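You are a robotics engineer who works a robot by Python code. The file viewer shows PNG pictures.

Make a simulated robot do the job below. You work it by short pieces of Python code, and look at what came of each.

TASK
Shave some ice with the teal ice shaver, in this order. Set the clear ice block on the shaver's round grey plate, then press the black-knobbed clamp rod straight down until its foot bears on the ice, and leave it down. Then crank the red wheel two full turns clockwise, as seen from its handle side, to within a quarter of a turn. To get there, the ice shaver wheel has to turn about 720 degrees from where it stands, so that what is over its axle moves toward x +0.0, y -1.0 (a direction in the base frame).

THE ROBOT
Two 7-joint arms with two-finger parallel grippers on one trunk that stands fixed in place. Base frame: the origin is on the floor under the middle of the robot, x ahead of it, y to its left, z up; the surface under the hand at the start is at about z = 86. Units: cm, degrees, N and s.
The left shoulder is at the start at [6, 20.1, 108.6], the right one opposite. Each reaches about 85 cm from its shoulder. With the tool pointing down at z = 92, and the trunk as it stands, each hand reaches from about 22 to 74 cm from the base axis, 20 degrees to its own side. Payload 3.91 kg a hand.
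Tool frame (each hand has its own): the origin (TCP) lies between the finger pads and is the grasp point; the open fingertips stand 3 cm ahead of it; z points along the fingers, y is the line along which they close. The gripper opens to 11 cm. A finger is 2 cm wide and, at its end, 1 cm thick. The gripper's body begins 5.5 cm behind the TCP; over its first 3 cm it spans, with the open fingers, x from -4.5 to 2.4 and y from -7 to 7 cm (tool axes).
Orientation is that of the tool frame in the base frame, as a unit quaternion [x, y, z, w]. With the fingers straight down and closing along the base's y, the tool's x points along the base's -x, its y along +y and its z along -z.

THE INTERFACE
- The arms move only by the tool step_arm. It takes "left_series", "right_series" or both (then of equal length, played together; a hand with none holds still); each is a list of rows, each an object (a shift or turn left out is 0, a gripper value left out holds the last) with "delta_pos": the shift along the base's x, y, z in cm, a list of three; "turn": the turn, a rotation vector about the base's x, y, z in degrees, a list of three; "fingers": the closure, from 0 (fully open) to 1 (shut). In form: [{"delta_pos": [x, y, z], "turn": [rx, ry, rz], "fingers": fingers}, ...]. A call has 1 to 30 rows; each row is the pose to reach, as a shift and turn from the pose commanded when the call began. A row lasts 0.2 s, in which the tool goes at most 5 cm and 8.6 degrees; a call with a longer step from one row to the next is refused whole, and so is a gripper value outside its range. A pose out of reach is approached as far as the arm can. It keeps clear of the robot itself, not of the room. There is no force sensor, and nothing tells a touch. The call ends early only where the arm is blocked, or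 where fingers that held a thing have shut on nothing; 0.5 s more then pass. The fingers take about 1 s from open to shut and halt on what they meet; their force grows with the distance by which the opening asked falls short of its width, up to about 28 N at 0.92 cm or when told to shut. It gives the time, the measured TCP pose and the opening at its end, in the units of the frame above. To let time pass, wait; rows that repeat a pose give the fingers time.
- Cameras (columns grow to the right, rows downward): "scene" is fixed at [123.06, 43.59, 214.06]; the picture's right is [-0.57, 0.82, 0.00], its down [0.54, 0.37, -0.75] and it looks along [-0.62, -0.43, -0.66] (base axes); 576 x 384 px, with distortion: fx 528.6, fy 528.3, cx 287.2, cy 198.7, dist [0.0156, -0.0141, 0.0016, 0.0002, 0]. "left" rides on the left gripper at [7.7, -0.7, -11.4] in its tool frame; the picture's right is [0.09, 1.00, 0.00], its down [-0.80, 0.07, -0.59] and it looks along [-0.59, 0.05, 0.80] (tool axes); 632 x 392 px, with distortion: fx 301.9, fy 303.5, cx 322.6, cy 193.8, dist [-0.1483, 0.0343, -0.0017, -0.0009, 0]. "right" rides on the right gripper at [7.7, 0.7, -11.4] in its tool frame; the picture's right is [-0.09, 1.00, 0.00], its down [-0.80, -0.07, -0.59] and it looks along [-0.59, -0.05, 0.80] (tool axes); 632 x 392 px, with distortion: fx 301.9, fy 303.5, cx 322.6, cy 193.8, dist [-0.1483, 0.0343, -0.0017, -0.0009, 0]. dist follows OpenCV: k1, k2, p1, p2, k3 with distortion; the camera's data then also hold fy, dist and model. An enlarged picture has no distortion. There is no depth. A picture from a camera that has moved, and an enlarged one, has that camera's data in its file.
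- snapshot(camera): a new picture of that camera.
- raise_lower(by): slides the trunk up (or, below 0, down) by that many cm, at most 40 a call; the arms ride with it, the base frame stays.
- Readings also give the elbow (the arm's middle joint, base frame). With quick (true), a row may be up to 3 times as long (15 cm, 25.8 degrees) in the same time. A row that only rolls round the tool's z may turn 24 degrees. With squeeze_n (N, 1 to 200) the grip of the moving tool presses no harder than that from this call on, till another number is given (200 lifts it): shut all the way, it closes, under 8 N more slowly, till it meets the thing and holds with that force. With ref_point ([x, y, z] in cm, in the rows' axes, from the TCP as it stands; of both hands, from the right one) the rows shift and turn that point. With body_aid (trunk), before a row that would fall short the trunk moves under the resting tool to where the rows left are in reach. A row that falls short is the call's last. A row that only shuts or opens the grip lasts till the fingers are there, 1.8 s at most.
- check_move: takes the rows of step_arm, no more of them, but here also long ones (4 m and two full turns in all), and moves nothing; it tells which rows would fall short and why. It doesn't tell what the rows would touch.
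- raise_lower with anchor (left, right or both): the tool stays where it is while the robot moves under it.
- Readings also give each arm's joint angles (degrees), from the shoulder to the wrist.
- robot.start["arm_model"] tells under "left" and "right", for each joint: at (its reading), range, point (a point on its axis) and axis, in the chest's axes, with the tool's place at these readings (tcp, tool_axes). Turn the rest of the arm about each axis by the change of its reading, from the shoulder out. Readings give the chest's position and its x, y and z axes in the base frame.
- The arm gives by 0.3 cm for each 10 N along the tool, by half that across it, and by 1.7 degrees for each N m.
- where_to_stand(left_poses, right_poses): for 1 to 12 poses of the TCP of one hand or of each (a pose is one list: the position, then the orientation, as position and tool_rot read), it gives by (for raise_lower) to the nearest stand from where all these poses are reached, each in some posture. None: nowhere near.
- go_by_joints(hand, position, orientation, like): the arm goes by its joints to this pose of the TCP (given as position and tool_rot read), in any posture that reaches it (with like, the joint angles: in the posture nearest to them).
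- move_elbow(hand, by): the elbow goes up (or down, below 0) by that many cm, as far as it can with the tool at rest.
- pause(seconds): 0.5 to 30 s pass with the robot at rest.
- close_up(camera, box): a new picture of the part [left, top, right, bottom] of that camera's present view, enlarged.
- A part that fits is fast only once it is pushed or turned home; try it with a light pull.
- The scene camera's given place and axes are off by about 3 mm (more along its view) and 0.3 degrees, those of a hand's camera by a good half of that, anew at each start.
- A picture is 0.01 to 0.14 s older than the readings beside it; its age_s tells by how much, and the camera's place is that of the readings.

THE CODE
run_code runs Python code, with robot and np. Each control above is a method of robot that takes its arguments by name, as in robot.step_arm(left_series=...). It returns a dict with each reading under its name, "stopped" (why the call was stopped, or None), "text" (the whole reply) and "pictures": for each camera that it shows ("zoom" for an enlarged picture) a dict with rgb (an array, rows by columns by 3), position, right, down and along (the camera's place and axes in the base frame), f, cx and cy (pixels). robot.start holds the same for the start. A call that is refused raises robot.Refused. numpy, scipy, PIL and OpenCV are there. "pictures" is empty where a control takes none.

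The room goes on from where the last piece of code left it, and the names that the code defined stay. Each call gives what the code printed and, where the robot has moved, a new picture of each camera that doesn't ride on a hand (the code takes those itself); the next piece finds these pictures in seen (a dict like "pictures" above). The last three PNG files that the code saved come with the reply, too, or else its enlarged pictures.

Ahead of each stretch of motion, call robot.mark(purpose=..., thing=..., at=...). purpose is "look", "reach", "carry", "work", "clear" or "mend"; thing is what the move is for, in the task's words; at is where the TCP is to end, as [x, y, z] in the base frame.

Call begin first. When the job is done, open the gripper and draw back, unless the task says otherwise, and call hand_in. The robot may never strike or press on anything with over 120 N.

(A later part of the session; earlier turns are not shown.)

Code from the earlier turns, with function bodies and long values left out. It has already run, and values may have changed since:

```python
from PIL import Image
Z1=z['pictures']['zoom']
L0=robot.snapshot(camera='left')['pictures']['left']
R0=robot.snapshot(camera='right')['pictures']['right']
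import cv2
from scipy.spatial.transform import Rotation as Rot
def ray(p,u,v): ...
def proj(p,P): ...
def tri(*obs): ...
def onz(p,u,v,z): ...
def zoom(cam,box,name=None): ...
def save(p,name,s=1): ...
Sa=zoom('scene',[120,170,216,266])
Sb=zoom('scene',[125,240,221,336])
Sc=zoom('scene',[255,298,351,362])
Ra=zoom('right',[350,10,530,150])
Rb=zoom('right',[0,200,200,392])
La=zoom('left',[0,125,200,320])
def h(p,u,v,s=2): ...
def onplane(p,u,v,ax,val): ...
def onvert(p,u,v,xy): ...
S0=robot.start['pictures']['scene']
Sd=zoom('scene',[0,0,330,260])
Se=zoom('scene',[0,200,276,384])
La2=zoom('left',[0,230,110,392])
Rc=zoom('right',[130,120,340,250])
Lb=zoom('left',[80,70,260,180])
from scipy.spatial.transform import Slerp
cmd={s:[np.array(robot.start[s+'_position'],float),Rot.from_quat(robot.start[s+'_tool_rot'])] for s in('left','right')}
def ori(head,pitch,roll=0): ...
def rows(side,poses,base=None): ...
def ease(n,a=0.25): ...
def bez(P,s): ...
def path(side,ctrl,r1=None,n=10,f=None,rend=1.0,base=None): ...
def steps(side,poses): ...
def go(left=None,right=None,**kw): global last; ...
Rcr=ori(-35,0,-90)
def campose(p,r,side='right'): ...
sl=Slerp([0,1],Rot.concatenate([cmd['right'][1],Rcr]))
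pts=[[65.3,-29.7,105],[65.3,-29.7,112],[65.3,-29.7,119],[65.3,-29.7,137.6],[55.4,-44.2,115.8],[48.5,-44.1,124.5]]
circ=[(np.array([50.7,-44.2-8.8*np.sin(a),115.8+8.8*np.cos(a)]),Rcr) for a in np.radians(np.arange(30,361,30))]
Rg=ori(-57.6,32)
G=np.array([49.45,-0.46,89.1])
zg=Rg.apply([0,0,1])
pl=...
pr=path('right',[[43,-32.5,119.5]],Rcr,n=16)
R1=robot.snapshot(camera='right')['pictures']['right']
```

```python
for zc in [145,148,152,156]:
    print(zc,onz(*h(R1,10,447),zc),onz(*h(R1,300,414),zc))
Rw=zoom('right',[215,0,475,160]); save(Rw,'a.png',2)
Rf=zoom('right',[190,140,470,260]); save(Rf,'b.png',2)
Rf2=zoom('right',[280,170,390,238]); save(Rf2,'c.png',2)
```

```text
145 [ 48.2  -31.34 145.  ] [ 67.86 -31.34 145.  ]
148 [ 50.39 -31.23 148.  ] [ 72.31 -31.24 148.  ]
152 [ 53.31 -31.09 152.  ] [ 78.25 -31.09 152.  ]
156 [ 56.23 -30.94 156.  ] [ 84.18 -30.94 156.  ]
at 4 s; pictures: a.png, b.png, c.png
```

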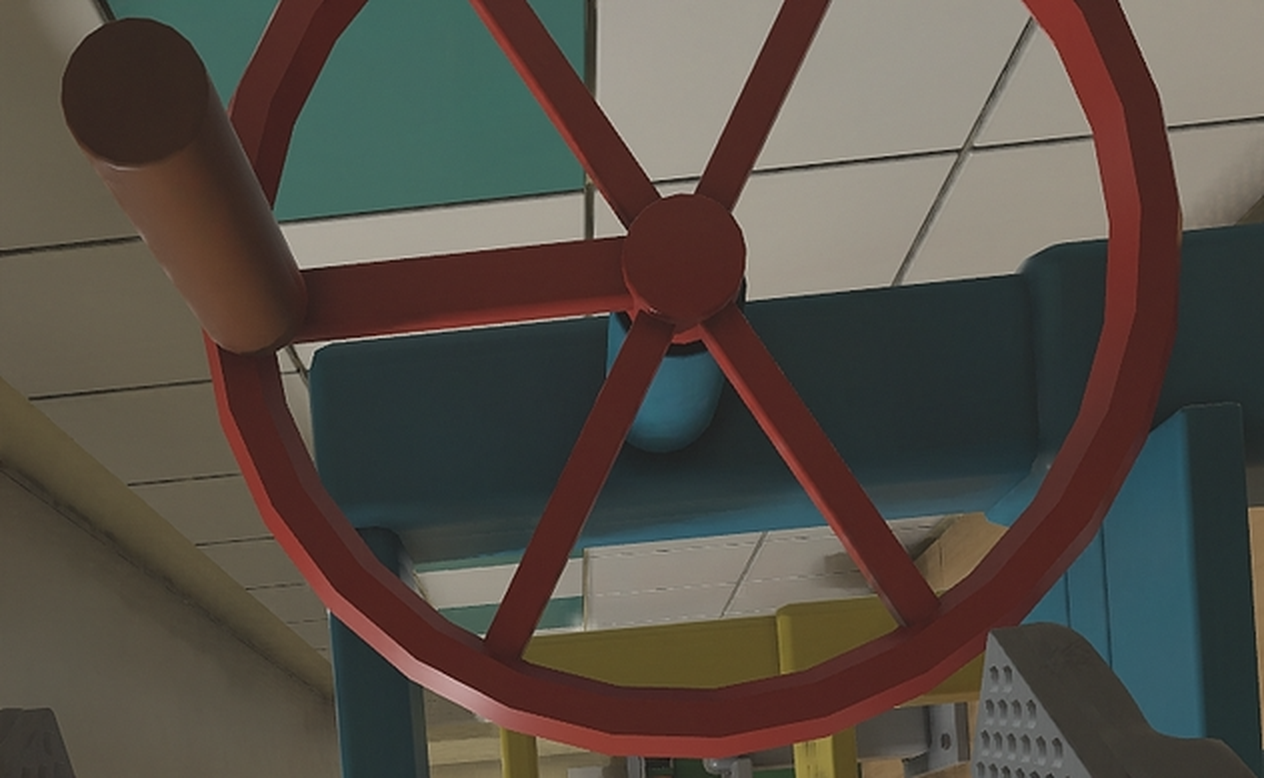

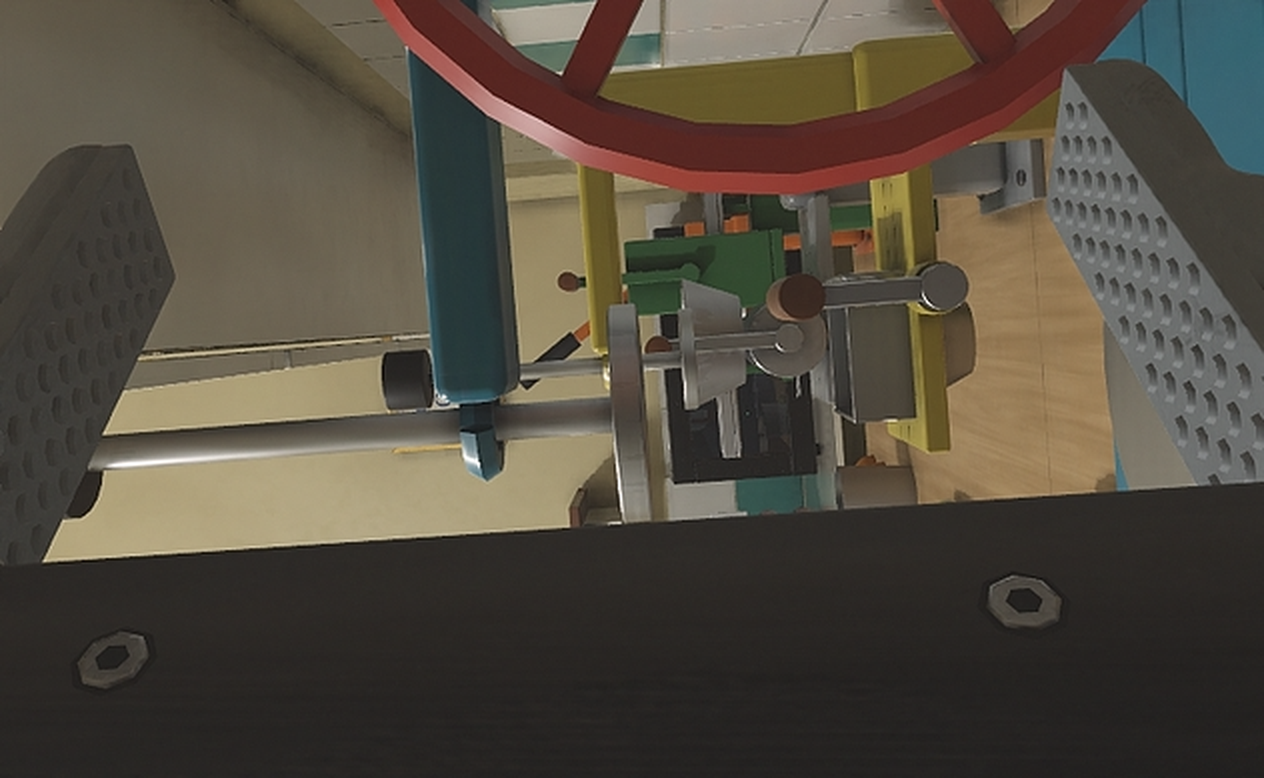

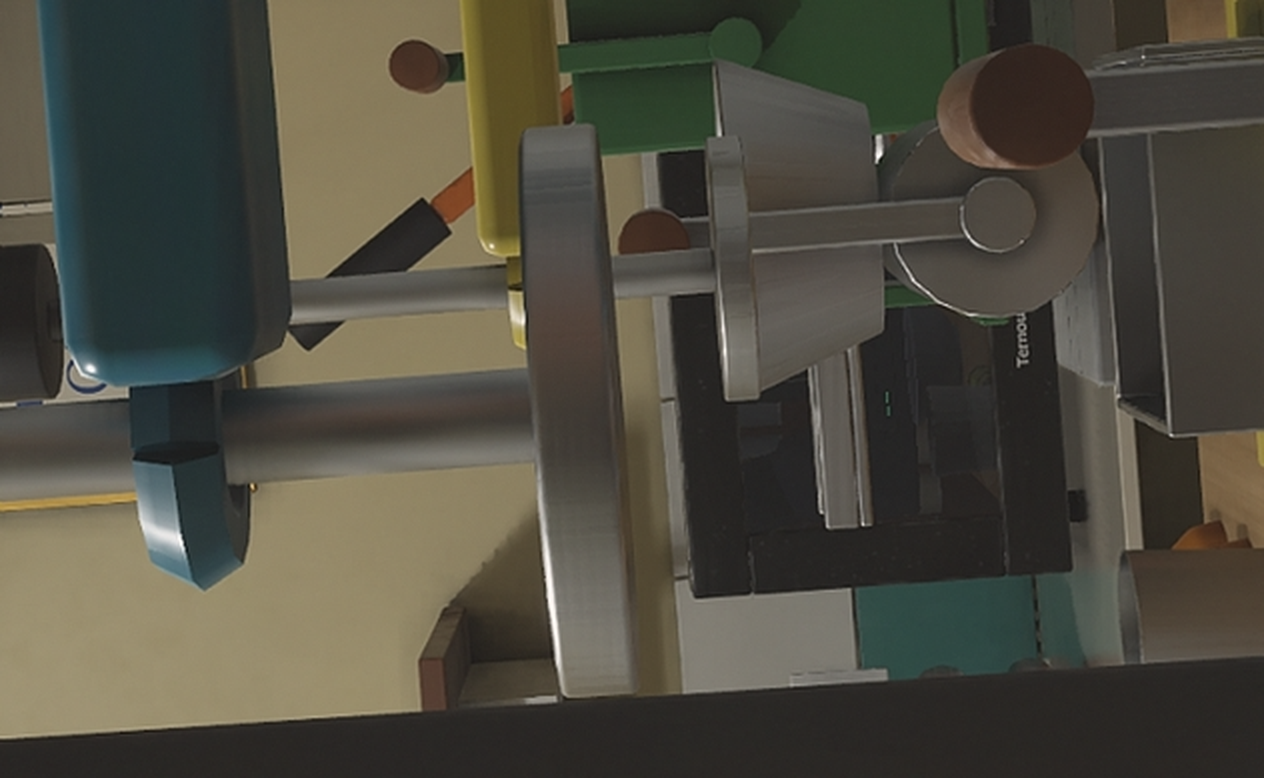

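```python
print('foot top',tri(h(Sa,628,638),h(Rf2,541,413)),'bottom',onplane(*h(Rf2,616,410),0,65.3))
print('knob bottom',onplane(*h(Rf,80,453),0,65.3))
print('handle tip',tri(h(Sa,643,75),h(Rw,135,91)))
print('handle base',tri(h(Rb,170,655),h(Rw,252,298)))
print('hub face',tri(h(Rb,468,300),h(Rw,684,255)))
for x in (54.3,54.7,55.1): print(x,onplane(*h(Rw,684,255),0,x),onplane(*h(Rw,252,298),0,x))
print('spoke ends',tri(h(Rb,330,200),h(Sa,440,700)))
print('handle dia',onplane(*h(Rw,62,91),0,48.3),onplane(*h(Rw,208,91),0,48.3))
print('spoke +y low',tri(h(Sa,697,553),h(Rw,922,612)),'spoke +y high',tri(h(Sa,660,377),h(Rw,503,650)))
# left approach
Rg=ori(-57.6,32); zg=Rg.apply([0,0,1]); hg=np.array([np.cos(np.radians(-57.6)),np.sin(np.radians(-57.6)),0])
ice=np.array([49.43,-0.48,88.93]); G=ice+[0,0,0.4]-0.2*hg
PG=G-9*zg+[0,0,1.0]
pl=path('left',[G-22*zg+[0,0,3],PG],Rg,n=15,rend=0.9)
print(G,PG,steps('left',pl),robot.check_move(left_series=rows('left',pl+[(G,Rg)]))['text'])
```

```text
foot top (array([ 65.36, -29.68, 120.15]), [0.26, 0.26]) bottom [ 65.3  -29.87 119.52]
knob bottom [ 65.3 -29.9 135.5]
handle tip (array([ 48.36, -44.2 , 124.31]), [0.26, 0.26])
handle base (array([ 55.2 , -44.46, 124.57]), [0.03, 0.03])
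hub face (array([ 55.55, -44.57, 115.96]), [0.03, 0.03])
54.3 [ 54.3  -44.01 116.12] [ 54.3  -44.02 124.35]
54.7 [ 54.7  -44.2  116.08] [ 54.7  -44.21 124.44]
55.1 [ 55.1  -44.39 116.03] [ 55.1  -44.39 124.53]
spoke ends (array([ 58.79, -50.39, 106.33]), [5.77, 5.77])
handle dia [ 48.3  -44.46 125.6 ] [ 48.3  -44.23 123.46]
spoke +y low (array([ 55.9 , -37.11, 111.61]), [0.22, 0.22]) spoke +y high (array([ 56.06, -37.09, 119.99]), [0.25, 0.25])
[49.32283464 -0.31113441 89.33      ] [45.2331726   6.13314179 95.09927338] (np.float64(3.488637747396203), np.float64(7.219965132148509)) every row is in reach
at 4 s; pictures: scene
```

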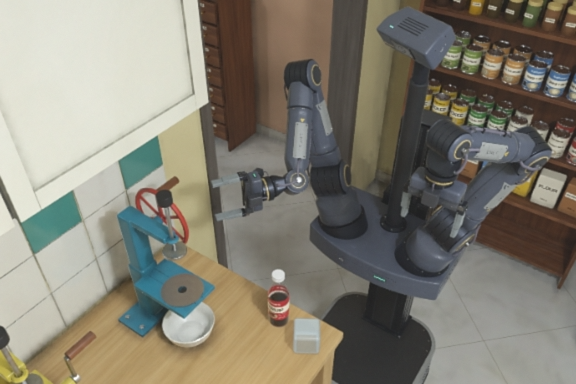

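```python
robot.mark(purpose='reach',thing='clear ice block',at=G.round(1).tolist())
pl=path('left',[G-22*zg+[0,0,3],PG],Rg,n=15,rend=0.9,f=(0,0.1))
go(left=pl)
L1=robot.snapshot(camera='left')['pictures']['left']
def overlay(p,segs,name,s=2):
    im=cv2.resize(np.ascontiguousarray(p['rgb']),None,fx=s,fy=s,interpolation=cv2.INTER_CUBIC)
    for P in segs:
        uv=((proj(p,P)+.5)*s-.5).round().astype(np.int32)
        if len(uv)==1: cv2.circle(im,tuple(int(v) for v in uv[0]),3,(0,255,0),1)
        else: cv2.polylines(im,[uv],True,(0,255,0),1)
    Image.fromarray(im).save(name)
yg=Rg.apply([0,1,0])
def sq(c,a): return [c+a*(i*hg+j*yg) for i,j in((1,1),(1,-1),(-1,-1),(-1,1))]
overlay(L1,[sq(ice-[0,0,3.53],2.85),sq(ice+[0,0,3.53],2.85)],'a.png')
```

```text
left pos [44.98, 6.15, 95.15] err [-0.25  0.02  0.05] rot err [-0.  -0.1  0.1] gap 9.9 j [5.9, 35.7, 3.4, 125.9, 108.9, 31.3, -170.8] elbow [25.82, 31.36, 133.82]
t 8.6 stopped None chest [0.16, -0.09, 108.52]
at 9 s; pictures: scene, a.png
```

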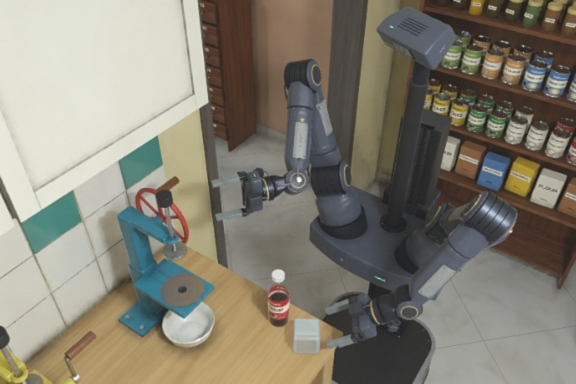

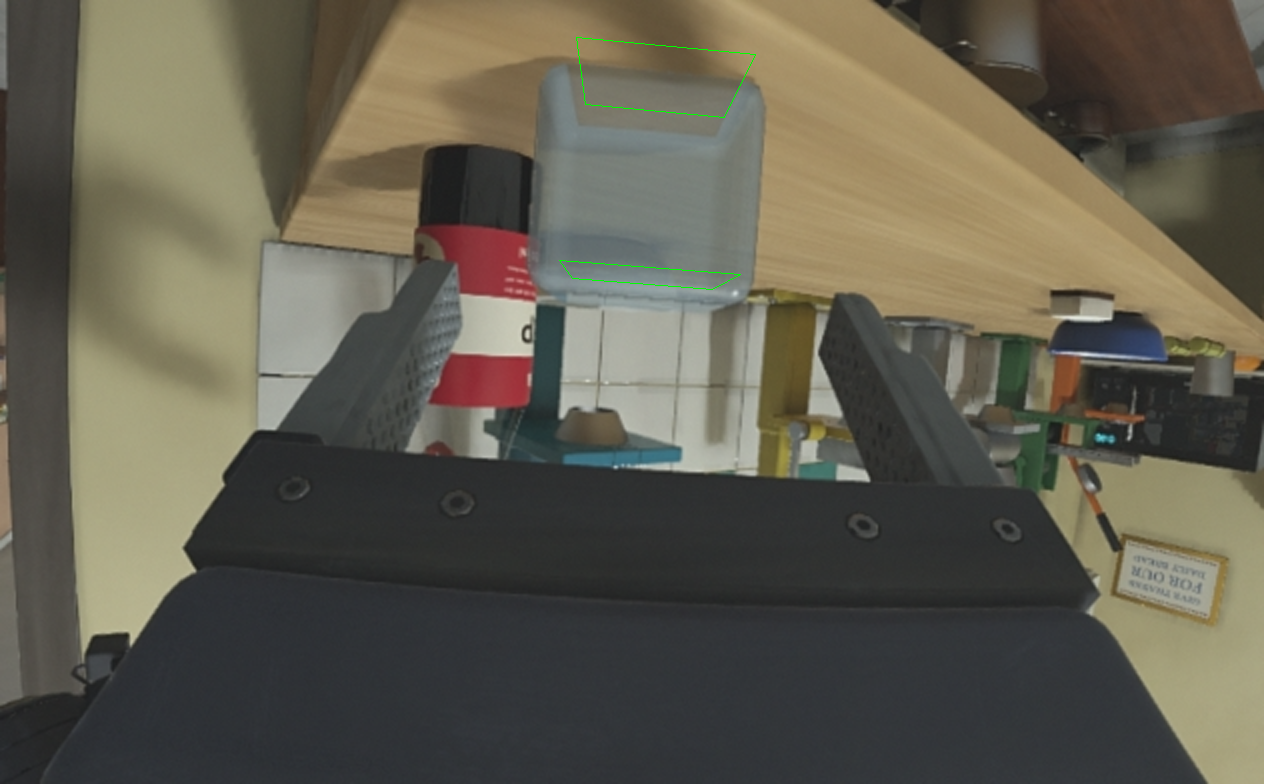

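```python
print({k:v for k,v in L1.items() if k!='rgb'})
s=robot.snapshot(camera='left');print(s['text']);L1b=s['pictures']['left']
print({k:v for k,v in L1b.items() if k!='rgb'})
overlay(L1b,[sq(ice-[0,0,3.53],2.85),sq(ice+[0,0,3.53],2.85)],'a.png')
Li=zoom('left',[230,15,420,170]); overlay(Li,[sq(ice-[0,0,3.53],2.85),sq(ice+[0,0,3.53],2.85)],'b.png')
Ld=zoom('left',[230,180,360,250]); save(Ld,'c.png',2)
pl=[(G,Rg),(G+[2,2,11],Rg),(G+[4,1,22],Rg),(np.array([58,-15,111]),Rg),(np.array([65.3,-29.7,111]),Rg),(np.array([65.3,-29.7,108.7]),Rg),(np.array([58,-19,113]),Rg),(np.array([57,-19,138]),ori(-40,0)),(np.array([63.8,-28.4,140]),ori(-40,0)),(np.array([63.8,-28.4,131]),ori(-40,0))]
print(robot.check_move(left_series=rows('left',pl))['text'])
```

```text
{'position': array([36.98, 17.49, 94.72]), 'right': array([ 0.8154,  0.5741, -0.0736]), 'down': array([0.0137, 0.1079, 0.9941]), 'along': array([ 0.5786, -0.8117,  0.0801]), 'f': 301.9, 'cx': 322.6, 'cy': 193.8, 'fy': 303.5, 'dist': array([-0.1483,  0.0343, -0.0017, -0.0009,  0.    ]), 'model': 'radial', 'age_s': 0.017}
taken
{'position': array([36.98, 17.49, 94.72]), 'right': array([ 0.8154,  0.5741, -0.0736]), 'down': array([0.0137, 0.1079, 0.9941]), 'along': array([ 0.5786, -0.8117,  0.0801]), 'f': 301.9, 'cx': 322.6, 'cy': 193.8, 'fy': 303.5, 'dist': array([-0.1483,  0.0343, -0.0017, -0.0009,  0.    ]), 'model': 'radial', 'age_s': 0.017}
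every row is in reach
at 9 s; pictures: scene, a.png, b.png, c.png
```

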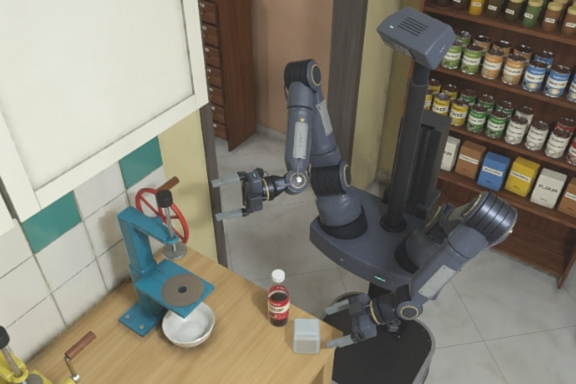

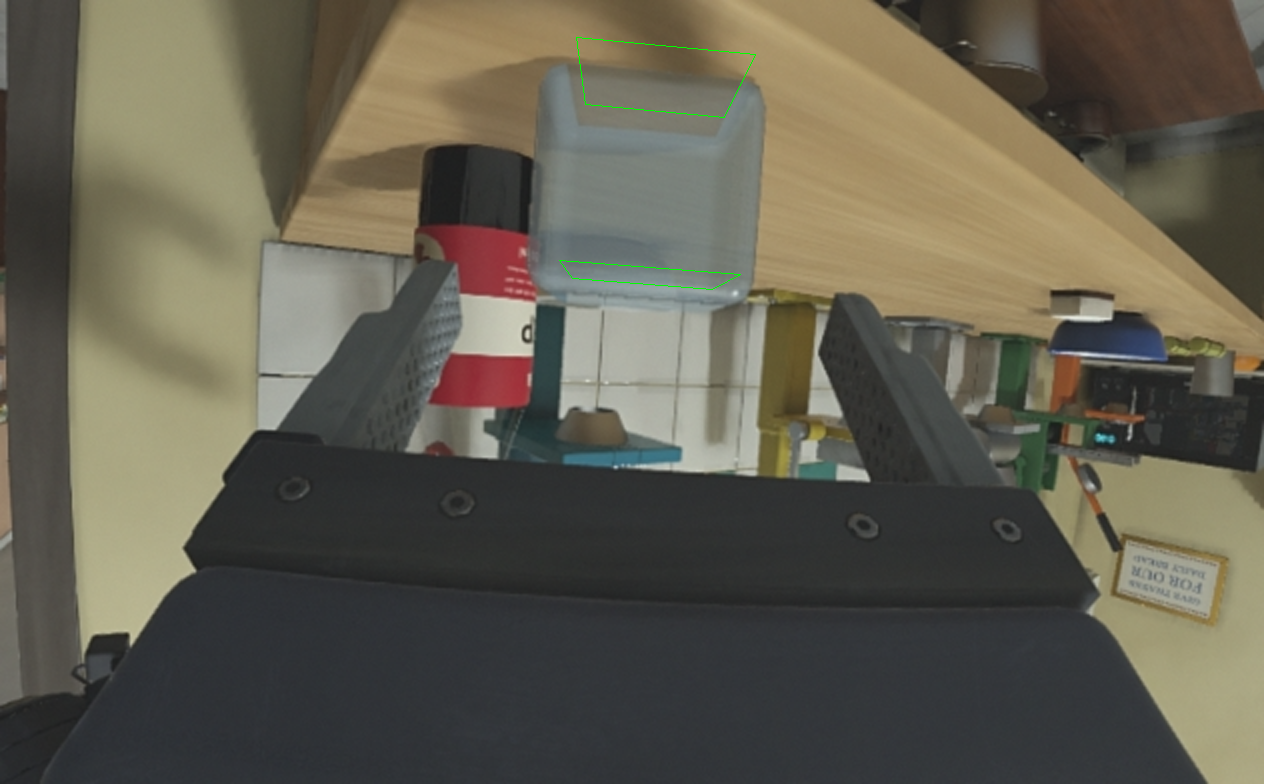

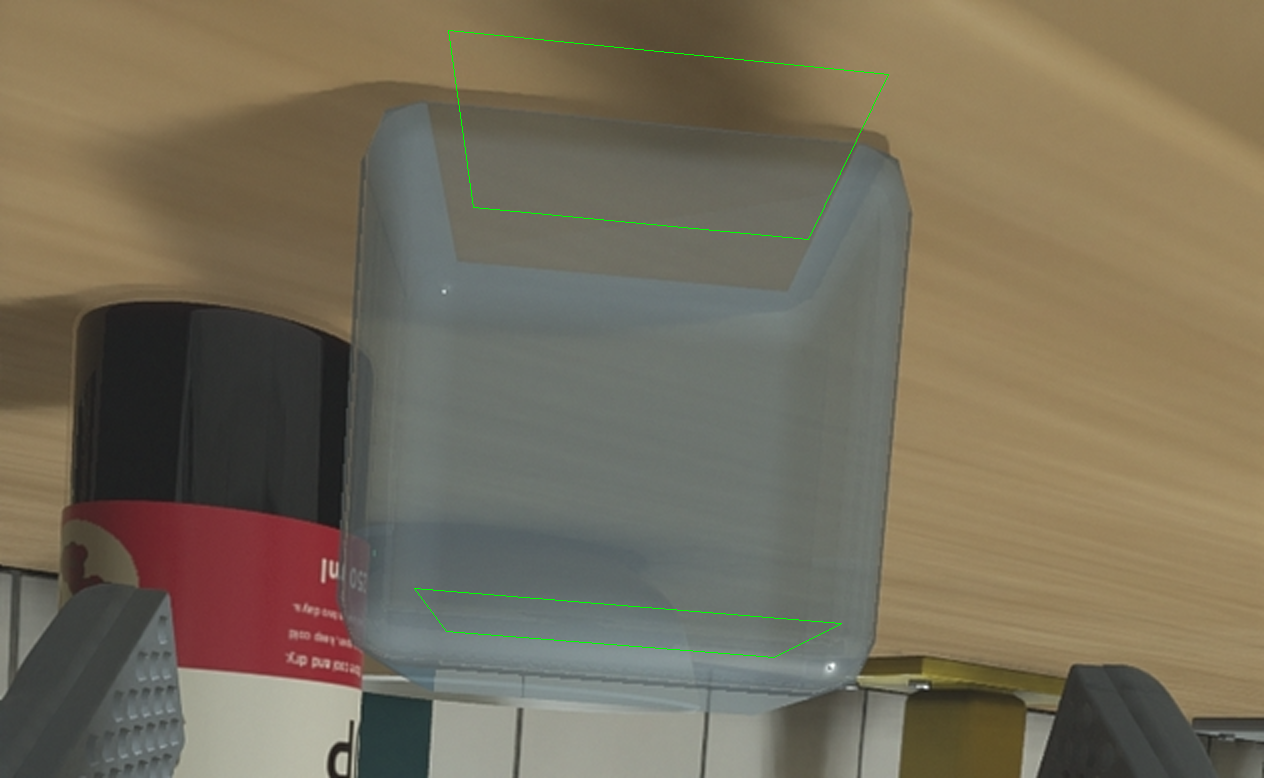

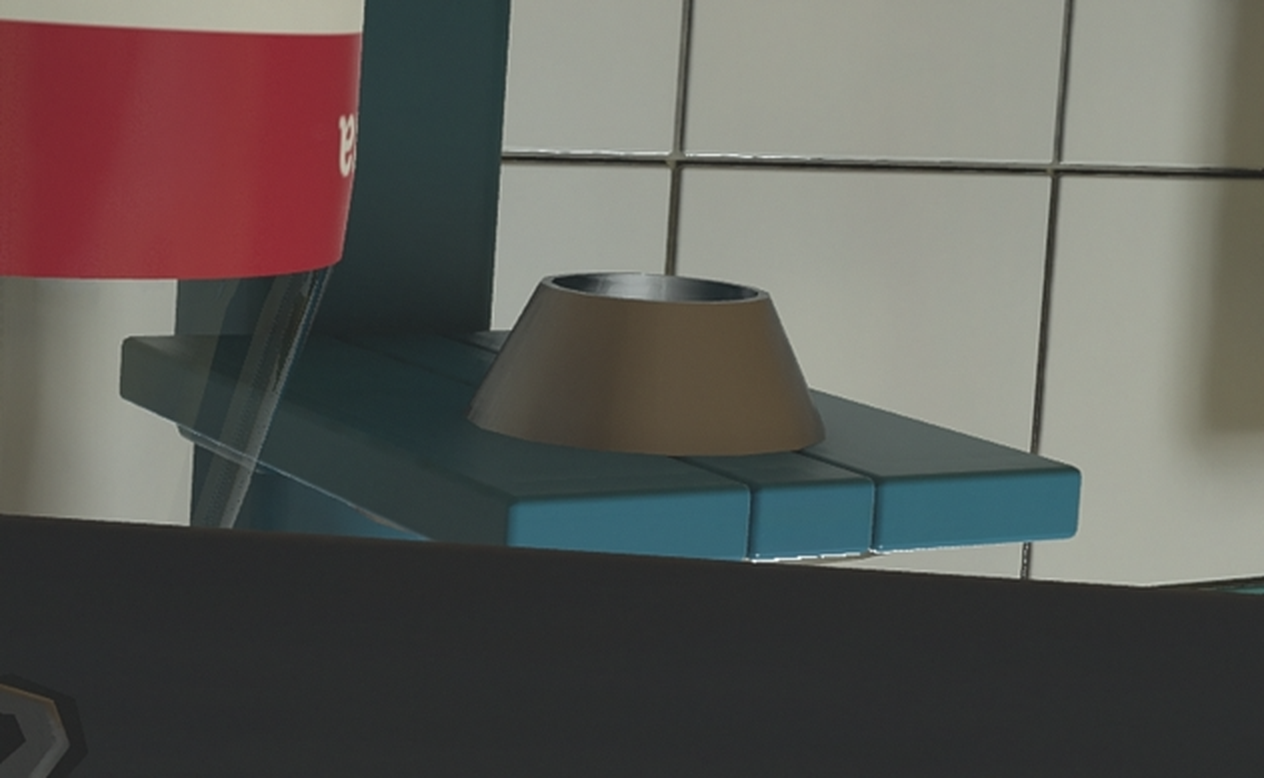

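```python
from scipy.optimize import least_squares
names={}
def reg(cam,view,*ps):
    for p in ps: names[id(p)]=(cam,view)
reg('scene','s',Sa,Sb,Sc,Sd,Se,Z1,S0);reg('right','r0',Ra,Rb,Rc,R0);reg('right','r1',R1,Rw,Rf,Rf2);reg('left','l0',L0,La,La2,Lb);reg('left','l1',L1,L1b,Li,Ld)
OBS={
'i1':[h(Sc,498,437),h(Ra,514,424),h(Li,458,261)],
'i2':[h(Sc,734,445),h(Ra,692,303),h(Li,428,103),h(Lb,986,273)],
'i3':[h(Sc,737,651),h(Ra,757,455),h(Li,862,145),h(Lb,1092,419)],
'i4':[h(Sc,493,644),h(Ra,591,563),h(Li,788,291)],
't2':[h(Sc,752,264),h(Ra,797,360)],
't3':[h(Sc,752,480),h(Ra,867,530)],
't4':[h(Sc,494,473),h(Ra,672,649),h(Li,754,714)],
'plate':[h(Sb,650,398),h(La,303,395)],
'd1':[h(Sb,906,365),h(La,380,309),h(Rc,1066,602)],
'd2':[h(Sb,664,606),h(Ld,1077,537)],
's1':[h(Sb,815,456),h(La,417,381),h(Ld,750,560)],
's2':[h(Sb,761,510),h(La,437,417),h(Ld,873,553)],
'd3':[h(Sb,266,356),h(La,131,457)],
'd4':[h(Rw,1186,406),h(Ld,122,398)],
'd4b':[h(Rw,1240,404),h(Ld,124,338)],
'd1b':[h(Rc,1066,568),h(Ld,512,498),h(La,392,296)],
'bolt':[h(Sb,328,688),h(La,374,282),h(Rc,626,578)],
'bolt2':[h(La,164,92),h(Rc,305,249)],
'cap':[(Z1,486,218),h(Ra,451,668),h(Lb,231,583)],
'foot':[h(Sa,628,638),h(Rf2,541,413)],
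'htip':[h(Sa,643,75),h(Rw,135,91)],
'hbase':[h(Rb,170,655),h(Rw,252,298)],
'hub':[h(Rb,468,300),h(Rw,684,255)],
'sp1':[h(Sa,697,553),h(Rw,922,612)],
'sp2':[h(Sa,660,377),h(Rw,503,650)],
}
def corr(p,e,dv=0):
    M=np.stack([p['right'],p['down'],p['along']],1);M2=M@Rot.from_rotvec(e[3:],degrees=True).as_matrix()
    q=dict(p);q['position']=p['position']+M@e[:3]+dv;q['right'],q['down'],q['along']=M2.T;return q
def BA():
    global E,DV,PT
    keys=list(OBS);views=sorted({names[id(o[0])][1] for k in keys for o in OBS[k]});cams=['scene','left','right']
    x0=np.r_[np.zeros(18+3*len(views)),np.concatenate([tri(*OBS[k])[0] for k in keys])];nv=18+3*len(views)
    sig=np.r_[[.3,.3,.6,.3,.3,.3],[.2,.2,.35,.2,.2,.2]*2,[.1]*(3*len(views))]
    def f(x):
        r=list(x[:nv]/sig)
        for i,k in enumerate(keys):
            X=x[nv+3*i:nv+3*i+3]
            for p,u,v in OBS[k]:
                c,w=names[id(p)];j=cams.index(c);m=views.index(w)
                q=corr(p,x[6*j:6*j+6],x[18+3*m:21+3*m])
                r+=list((proj(q,X)[0]-[u,v])/p['f']*((X-q['position'])@q['along'])/0.06)
        return np.array(r)
    s=least_squares(f,x0,loss='soft_l1',f_scale=2)
    E={c:s.x[6*j:6*j+6] for j,c in enumerate(cams)};DV={w:s.x[18+3*m:21+3*m] for m,w in enumerate(views)}
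    PT={k:s.x[nv+3*i:nv+3*i+3] for i,k in enumerate(keys)}
    print('rms',np.sqrt(np.mean(s.fun[nv:]**2)),'max',abs(s.fun[nv:]).max())
    for d in(E,DV,PT):
        for k,v in d.items(): print(k,v.round(2))
BA()
print(np.mean([PT['i%d'%i] for i in(1,2,3,4)],0))
```

```text
rms 0.5230964765917224 max 2.587177093916043
scene [-0.05 -0.06 -0.16  0.2  -0.01  0.03]
left [-0.05 -0.11  0.03  0.25  0.05 -0.1 ]
right [-0.04  0.01  0.06 -0.15 -0.1  -0.01]
l0 [-0.01 -0.03  0.01]
l1 [ 0.03 -0.01 -0.03]
r0 [ 0.01  0.03 -0.04]
r1 [-0.04  0.01  0.04]
s [ 0.   -0.01  0.01]
i1 [48.48 -4.74 86.  ]
i2 [45.43  0.09 86.03]
i3 [50.19  3.08 85.99]
i4 [53.23 -1.67 86.  ]
t2 [45.39  0.16 93.1 ]
t3 [50.21  3.22 92.94]
t4 [53.28 -1.64 93.14]
plate [ 65.14 -29.92 105.24]
d1 [ 59.24 -23.94 104.9 ]
d2 [ 71.   -23.85 105.03]
s1 [ 63.82 -23.9  105.04]
s2 [ 66.42 -23.92 105.05]
d3 [ 70.96 -41.75 105.09]
d4 [ 59.2  -41.79 105.04]
d4b [ 59.21 -41.75 103.81]
d1b [ 59.25 -24.05 103.78]
bolt [ 72.1  -42.05  87.68]
bolt2 [ 58.13 -48.08  87.76]
cap [ 47.05 -11.79 106.21]
foot [ 65.16 -29.77 120.44]
htip [ 48.36 -44.29 124.67]
hbase [ 55.05 -44.29 124.68]
hub [ 55.44 -44.41 116.12]
sp1 [ 55.71 -37.17 111.97]
sp2 [ 55.92 -37.16 120.3 ]
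[49.33117768 -0.80932655 86.00444139]
at 9 s; pictures: none, as the robot has not moved
```

```python
ice=np.array([49.33,-0.81,89.5]); G=ice+[0.15,0,0.4]-0.2*hg
robot.mark(purpose='reach',thing='clear ice block',at=G.round(1).tolist())
pl=path('left',[G],Rg,n=7)+[(G,Rg,1.0)]
go(left=pl)
Gm=np.array(last['left_position']); Gr=Rot.from_quat(last['left_tool_rot'])
L2=robot.snapshot(camera='left')['pictures']['left']
overlay(corr(L2,E['left']),[sq(ice-[0,0,3.5],2.85),sq(ice+[0,0,3.5],2.85)],'a.png')
save(zoom('scene',[250,260,430,380]),'b.png',2)
```

```text
left pos [49.33, -0.71, 89.96] err [-0.04 -0.07  0.06] rot err [-0.1 -0.1 -0.1] gap 7.2 j [-14.0, 52.2, -10.4, 114.4, 122.6, 39.1, -171.7] elbow [32.08, 21.09, 130.4]
t 11.5 stopped None chest [0.18, -0.13, 108.54]
at 12 s; pictures: scene, a.png, b.png
```

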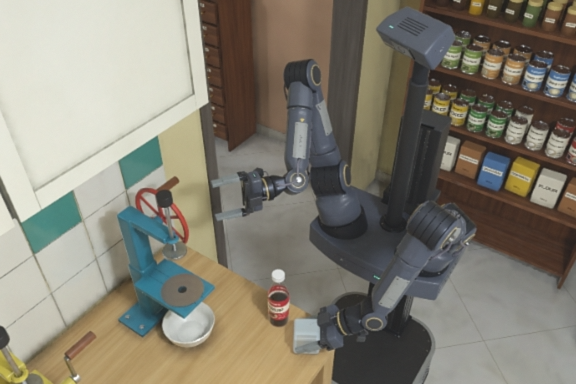

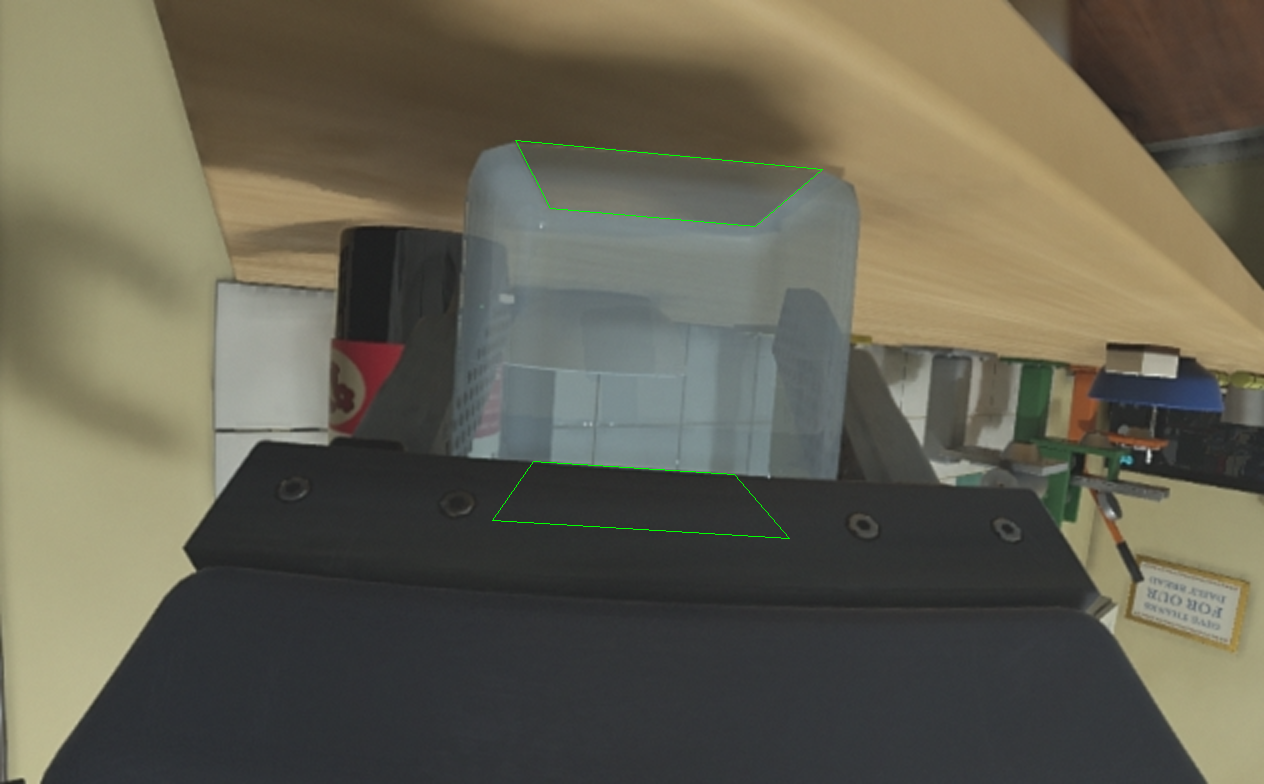

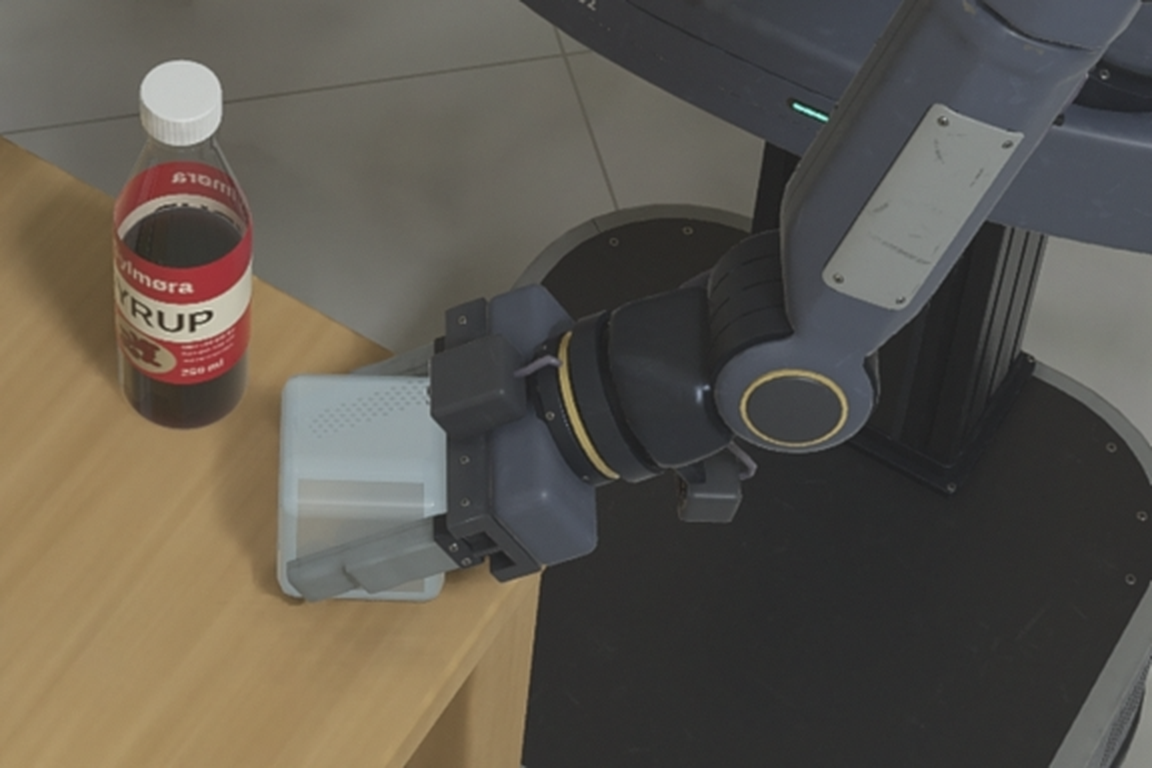

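```python
plate=np.array([65.12,-29.85,105.22])
P1=np.array([65.12,-29.72,110.5])
pl=path('left',[G+[1,1,12],[56,-1,114],[59,-17,112],P1],Rg,n=18)
def boxpts(lo,hi,n=6): return np.array(np.meshgrid(*[np.linspace(a,b,n) for a,b in zip(lo,hi)])).reshape(3,-1).T
HP=np.vstack([boxpts([-1,-5.5,-5.5],[1,5.5,3]),boxpts([-4.5,-7,-12],[2.6,7,-5.5]),boxpts([3,-3,-15],[11,3,-10]),boxpts([-5,-5,-25],[5,5,-12])])
IP=Rg.inv().apply(np.array([a*hg+b*yg+[0,0,c] for a,b,c in boxpts([-3.7,-3.7,-3.96],[3.7,3.7,3.3])]))
for p,r,_ in pl:
    W=p+r.apply(np.vstack([HP,IP]))
    db=np.hypot(np.maximum(np.hypot(W[:,0]-47.05,W[:,1]+11.8)-3.1,0),np.maximum(W[:,2]-106.2,0)).min()
    dd=np.linalg.norm(np.maximum(np.maximum(np.array([59.2,-41.8,101])-W,W-np.array([71,-23.9,105.25])),0),axis=1).min()
    df=np.hypot(np.maximum(np.hypot(W[:,0]-65.15,W[:,1]+29.8)-3.1,0),np.maximum(119.5-W[:,2],0)).min()
    print(p.round(1),round(db,1),round(dd,1),round(df,1))
print(steps('left',pl),robot.check_move(left_series=rows('left',pl))['text'])
```

```text
[49.4 -0.6 90.5] 2.6 22.4 36.8
[49.6 -0.5 92. ] 2.7 22.0 35.7
[50.  -0.4 94.5] 2.7 21.3 34.0
[50.6 -0.5 97.4] 2.6 20.7 31.8
[ 51.5  -1.  100.5] 2.3 19.9 29.4
[ 52.5  -1.9 103.4] 1.9 18.6 26.8
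[ 53.7  -3.4 106. ] 1.5 16.7 23.9
[ 55.   -5.5 108.1] 1.6 14.4 20.8
[ 56.3  -8.  109.6] 2.6 11.5 17.7
[ 57.5 -10.8 110.6] 2.7 8.6 14.5
[ 58.7 -13.7 111.2] 3.6 5.7 11.4
[ 59.8 -16.7 111.4] 3.2 3.1 8.6
[ 61.  -19.7 111.4] 1.8 2.2 6.2
[ 62.1 -22.7 111.2] 2.0 2.0 5.0
[ 63.3 -25.5 111. ] 2.9 1.8 4.3
[ 64.2 -27.8 110.7] 3.7 1.5 2.6
[ 64.9 -29.2 110.6] 4.4 1.3 1.9
[ 65.1 -29.7 110.5] 4.7 1.3 1.7
(np.float64(3.2151844611627585), np.float64(0.0)) every row is in reach
at 12 s; pictures: scene
```

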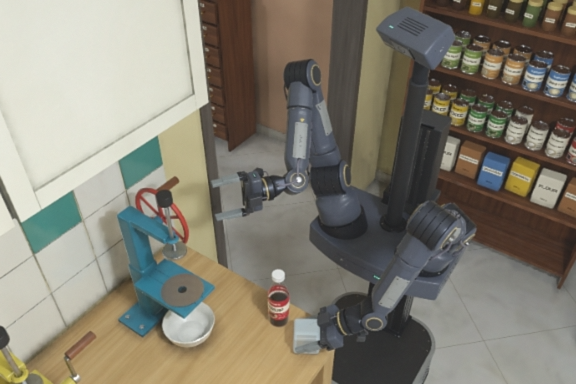

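```python
P0=np.array([61.5,-15,111.3])
pl=path('left',[G+[1.5,2,10],[58,1,113],P0],Rg,n=14)
def clear(pl,withice=True):
    o=[]
    for p,r,*_ in pl:
        W=p+r.apply(np.vstack([HP,IP]) if withice else HP)
        db=np.hypot(np.maximum(np.hypot(W[:,0]-47.05,W[:,1]+11.8)-3.1,0),np.maximum(W[:,2]-106.2,0)).min()
        o.append(round(db,1))
    return o
print(clear(pl)); c=robot.check_move(left_series=rows('left',pl+[(P1,Rg),(P1-[0,0,1.4],Rg)]))['text'];print(steps('left',pl),c)
assert min(clear(pl))>2.4 and 'every row' in c
robot.mark(purpose='carry',thing='clear ice block',at=[65.1,-29.7,109.1])
go(left=pl)
L3=robot.snapshot(camera='left')['pictures']['left']
ic=ice+np.array(last['left_position'])-Gm
def circ(c,r,n=40): return [np.array(c)+r*np.array([np.cos(a),np.sin(a),0]) for a in np.linspace(0,2*np.pi,n)]
overlay(corr(L3,E['left']),[sq(ic-[0,0,3.5],2.85),circ(plate,5.6)],'a.png')
```

```text
[np.float64(2.7), np.float64(2.9), np.float64(3.3), np.float64(3.5), np.float64(3.7), np.float64(3.8), np.float64(3.9), np.float64(4.2), np.float64(4.6), np.float64(5.5), np.float64(5.5), np.float64(5.8), np.float64(5.9), np.float64(5.4)]
(np.float64(2.976971426613157), np.float64(0.0)) every row is in reach
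left pos [61.43, -14.93, 111.52] err [-0.07  0.07  0.22] rot err [-0.  -0.1  0.1] gap 7.2 j [-39.0, 49.6, -20.2, 73.8, 62.5, 29.4, -80.7] elbow [25.7, 12.18, 134.83]
t 15.4 stopped None chest [0.24, -0.05, 108.58]
at 15 s; pictures: scene, a.png
```

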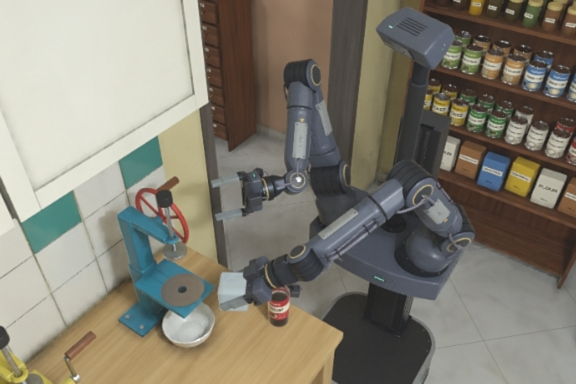

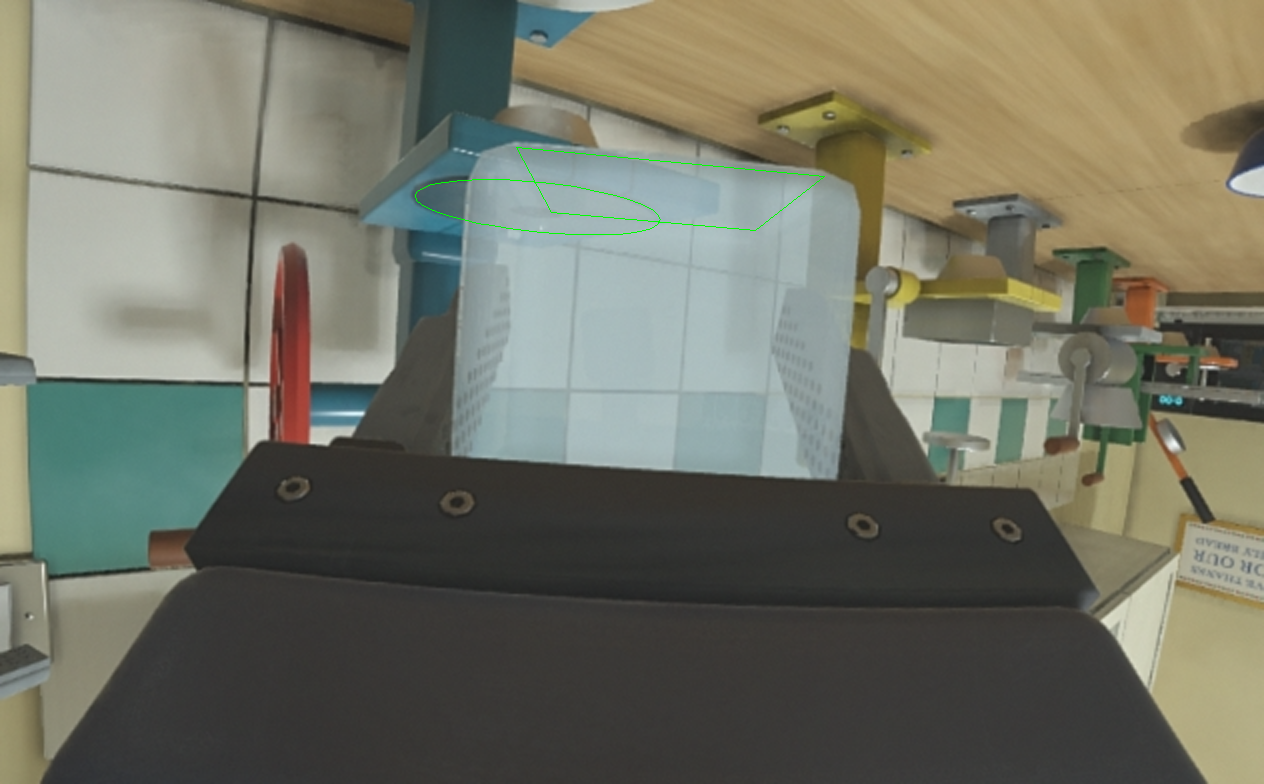

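```python
Lw=zoom('left',[50,110,230,295]); save(Lw,'c.png',2)
PL=np.array([65.17,-29.8,108.95])
pl=path('left',[[64,-25,110.9],[65.17,-29.8,110.7],[65.17,-29.8,110.7],[65.17,-29.8,110.0]],Rg,n=8)+[(np.array([65.17,-29.8,109.4]),Rg),(PL,Rg)]
print([q[0].round(1).tolist() for q in pl],clear(pl))
robot.mark(purpose='carry',thing='clear ice block',at=PL.round(1).tolist())
go(left=pl)
L4=robot.snapshot(camera='left')['pictures']['left']
overlay(corr(L4,E['left']),[sq(plate,2.85),circ(plate,5.6)],'a.png')
Rf3=zoom('right',[300,150,460,250]); save(Rf3,'b.png',2)
```

```text
[[61.7, -15.9, 111.3], [62.2, -18.0, 111.2], [62.8, -20.3, 111.1], [63.4, -22.6, 111.0], [64.0, -24.9, 110.9], [64.5, -27.2, 110.8], [65.0, -29.3, 110.6], [65.2, -29.8, 110.0], [65.2, -29.8, 109.4], [65.2, -29.8, 109.0]] [np.float64(4.8), np.float64(3.6), np.float64(2.9), np.float64(2.9), np.float64(3.2), np.float64(3.8), np.float64(4.5), np.float64(4.5), np.float64(4.2), np.float64(4.0)]
left pos [65.1, -29.72, 109.25] err [-0.07  0.08  0.3 ] rot err [-0.1 -0.1 -0.1] gap 7.2 j [-45.3, 76.2, -30.6, 35.8, 55.2, 34.8, -51.3] elbow [29.19, 1.0, 124.32]
t 17.9 stopped None chest [0.23, -0.09, 108.62]
at 18 s; pictures: scene, c.png, a.png, b.png
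```

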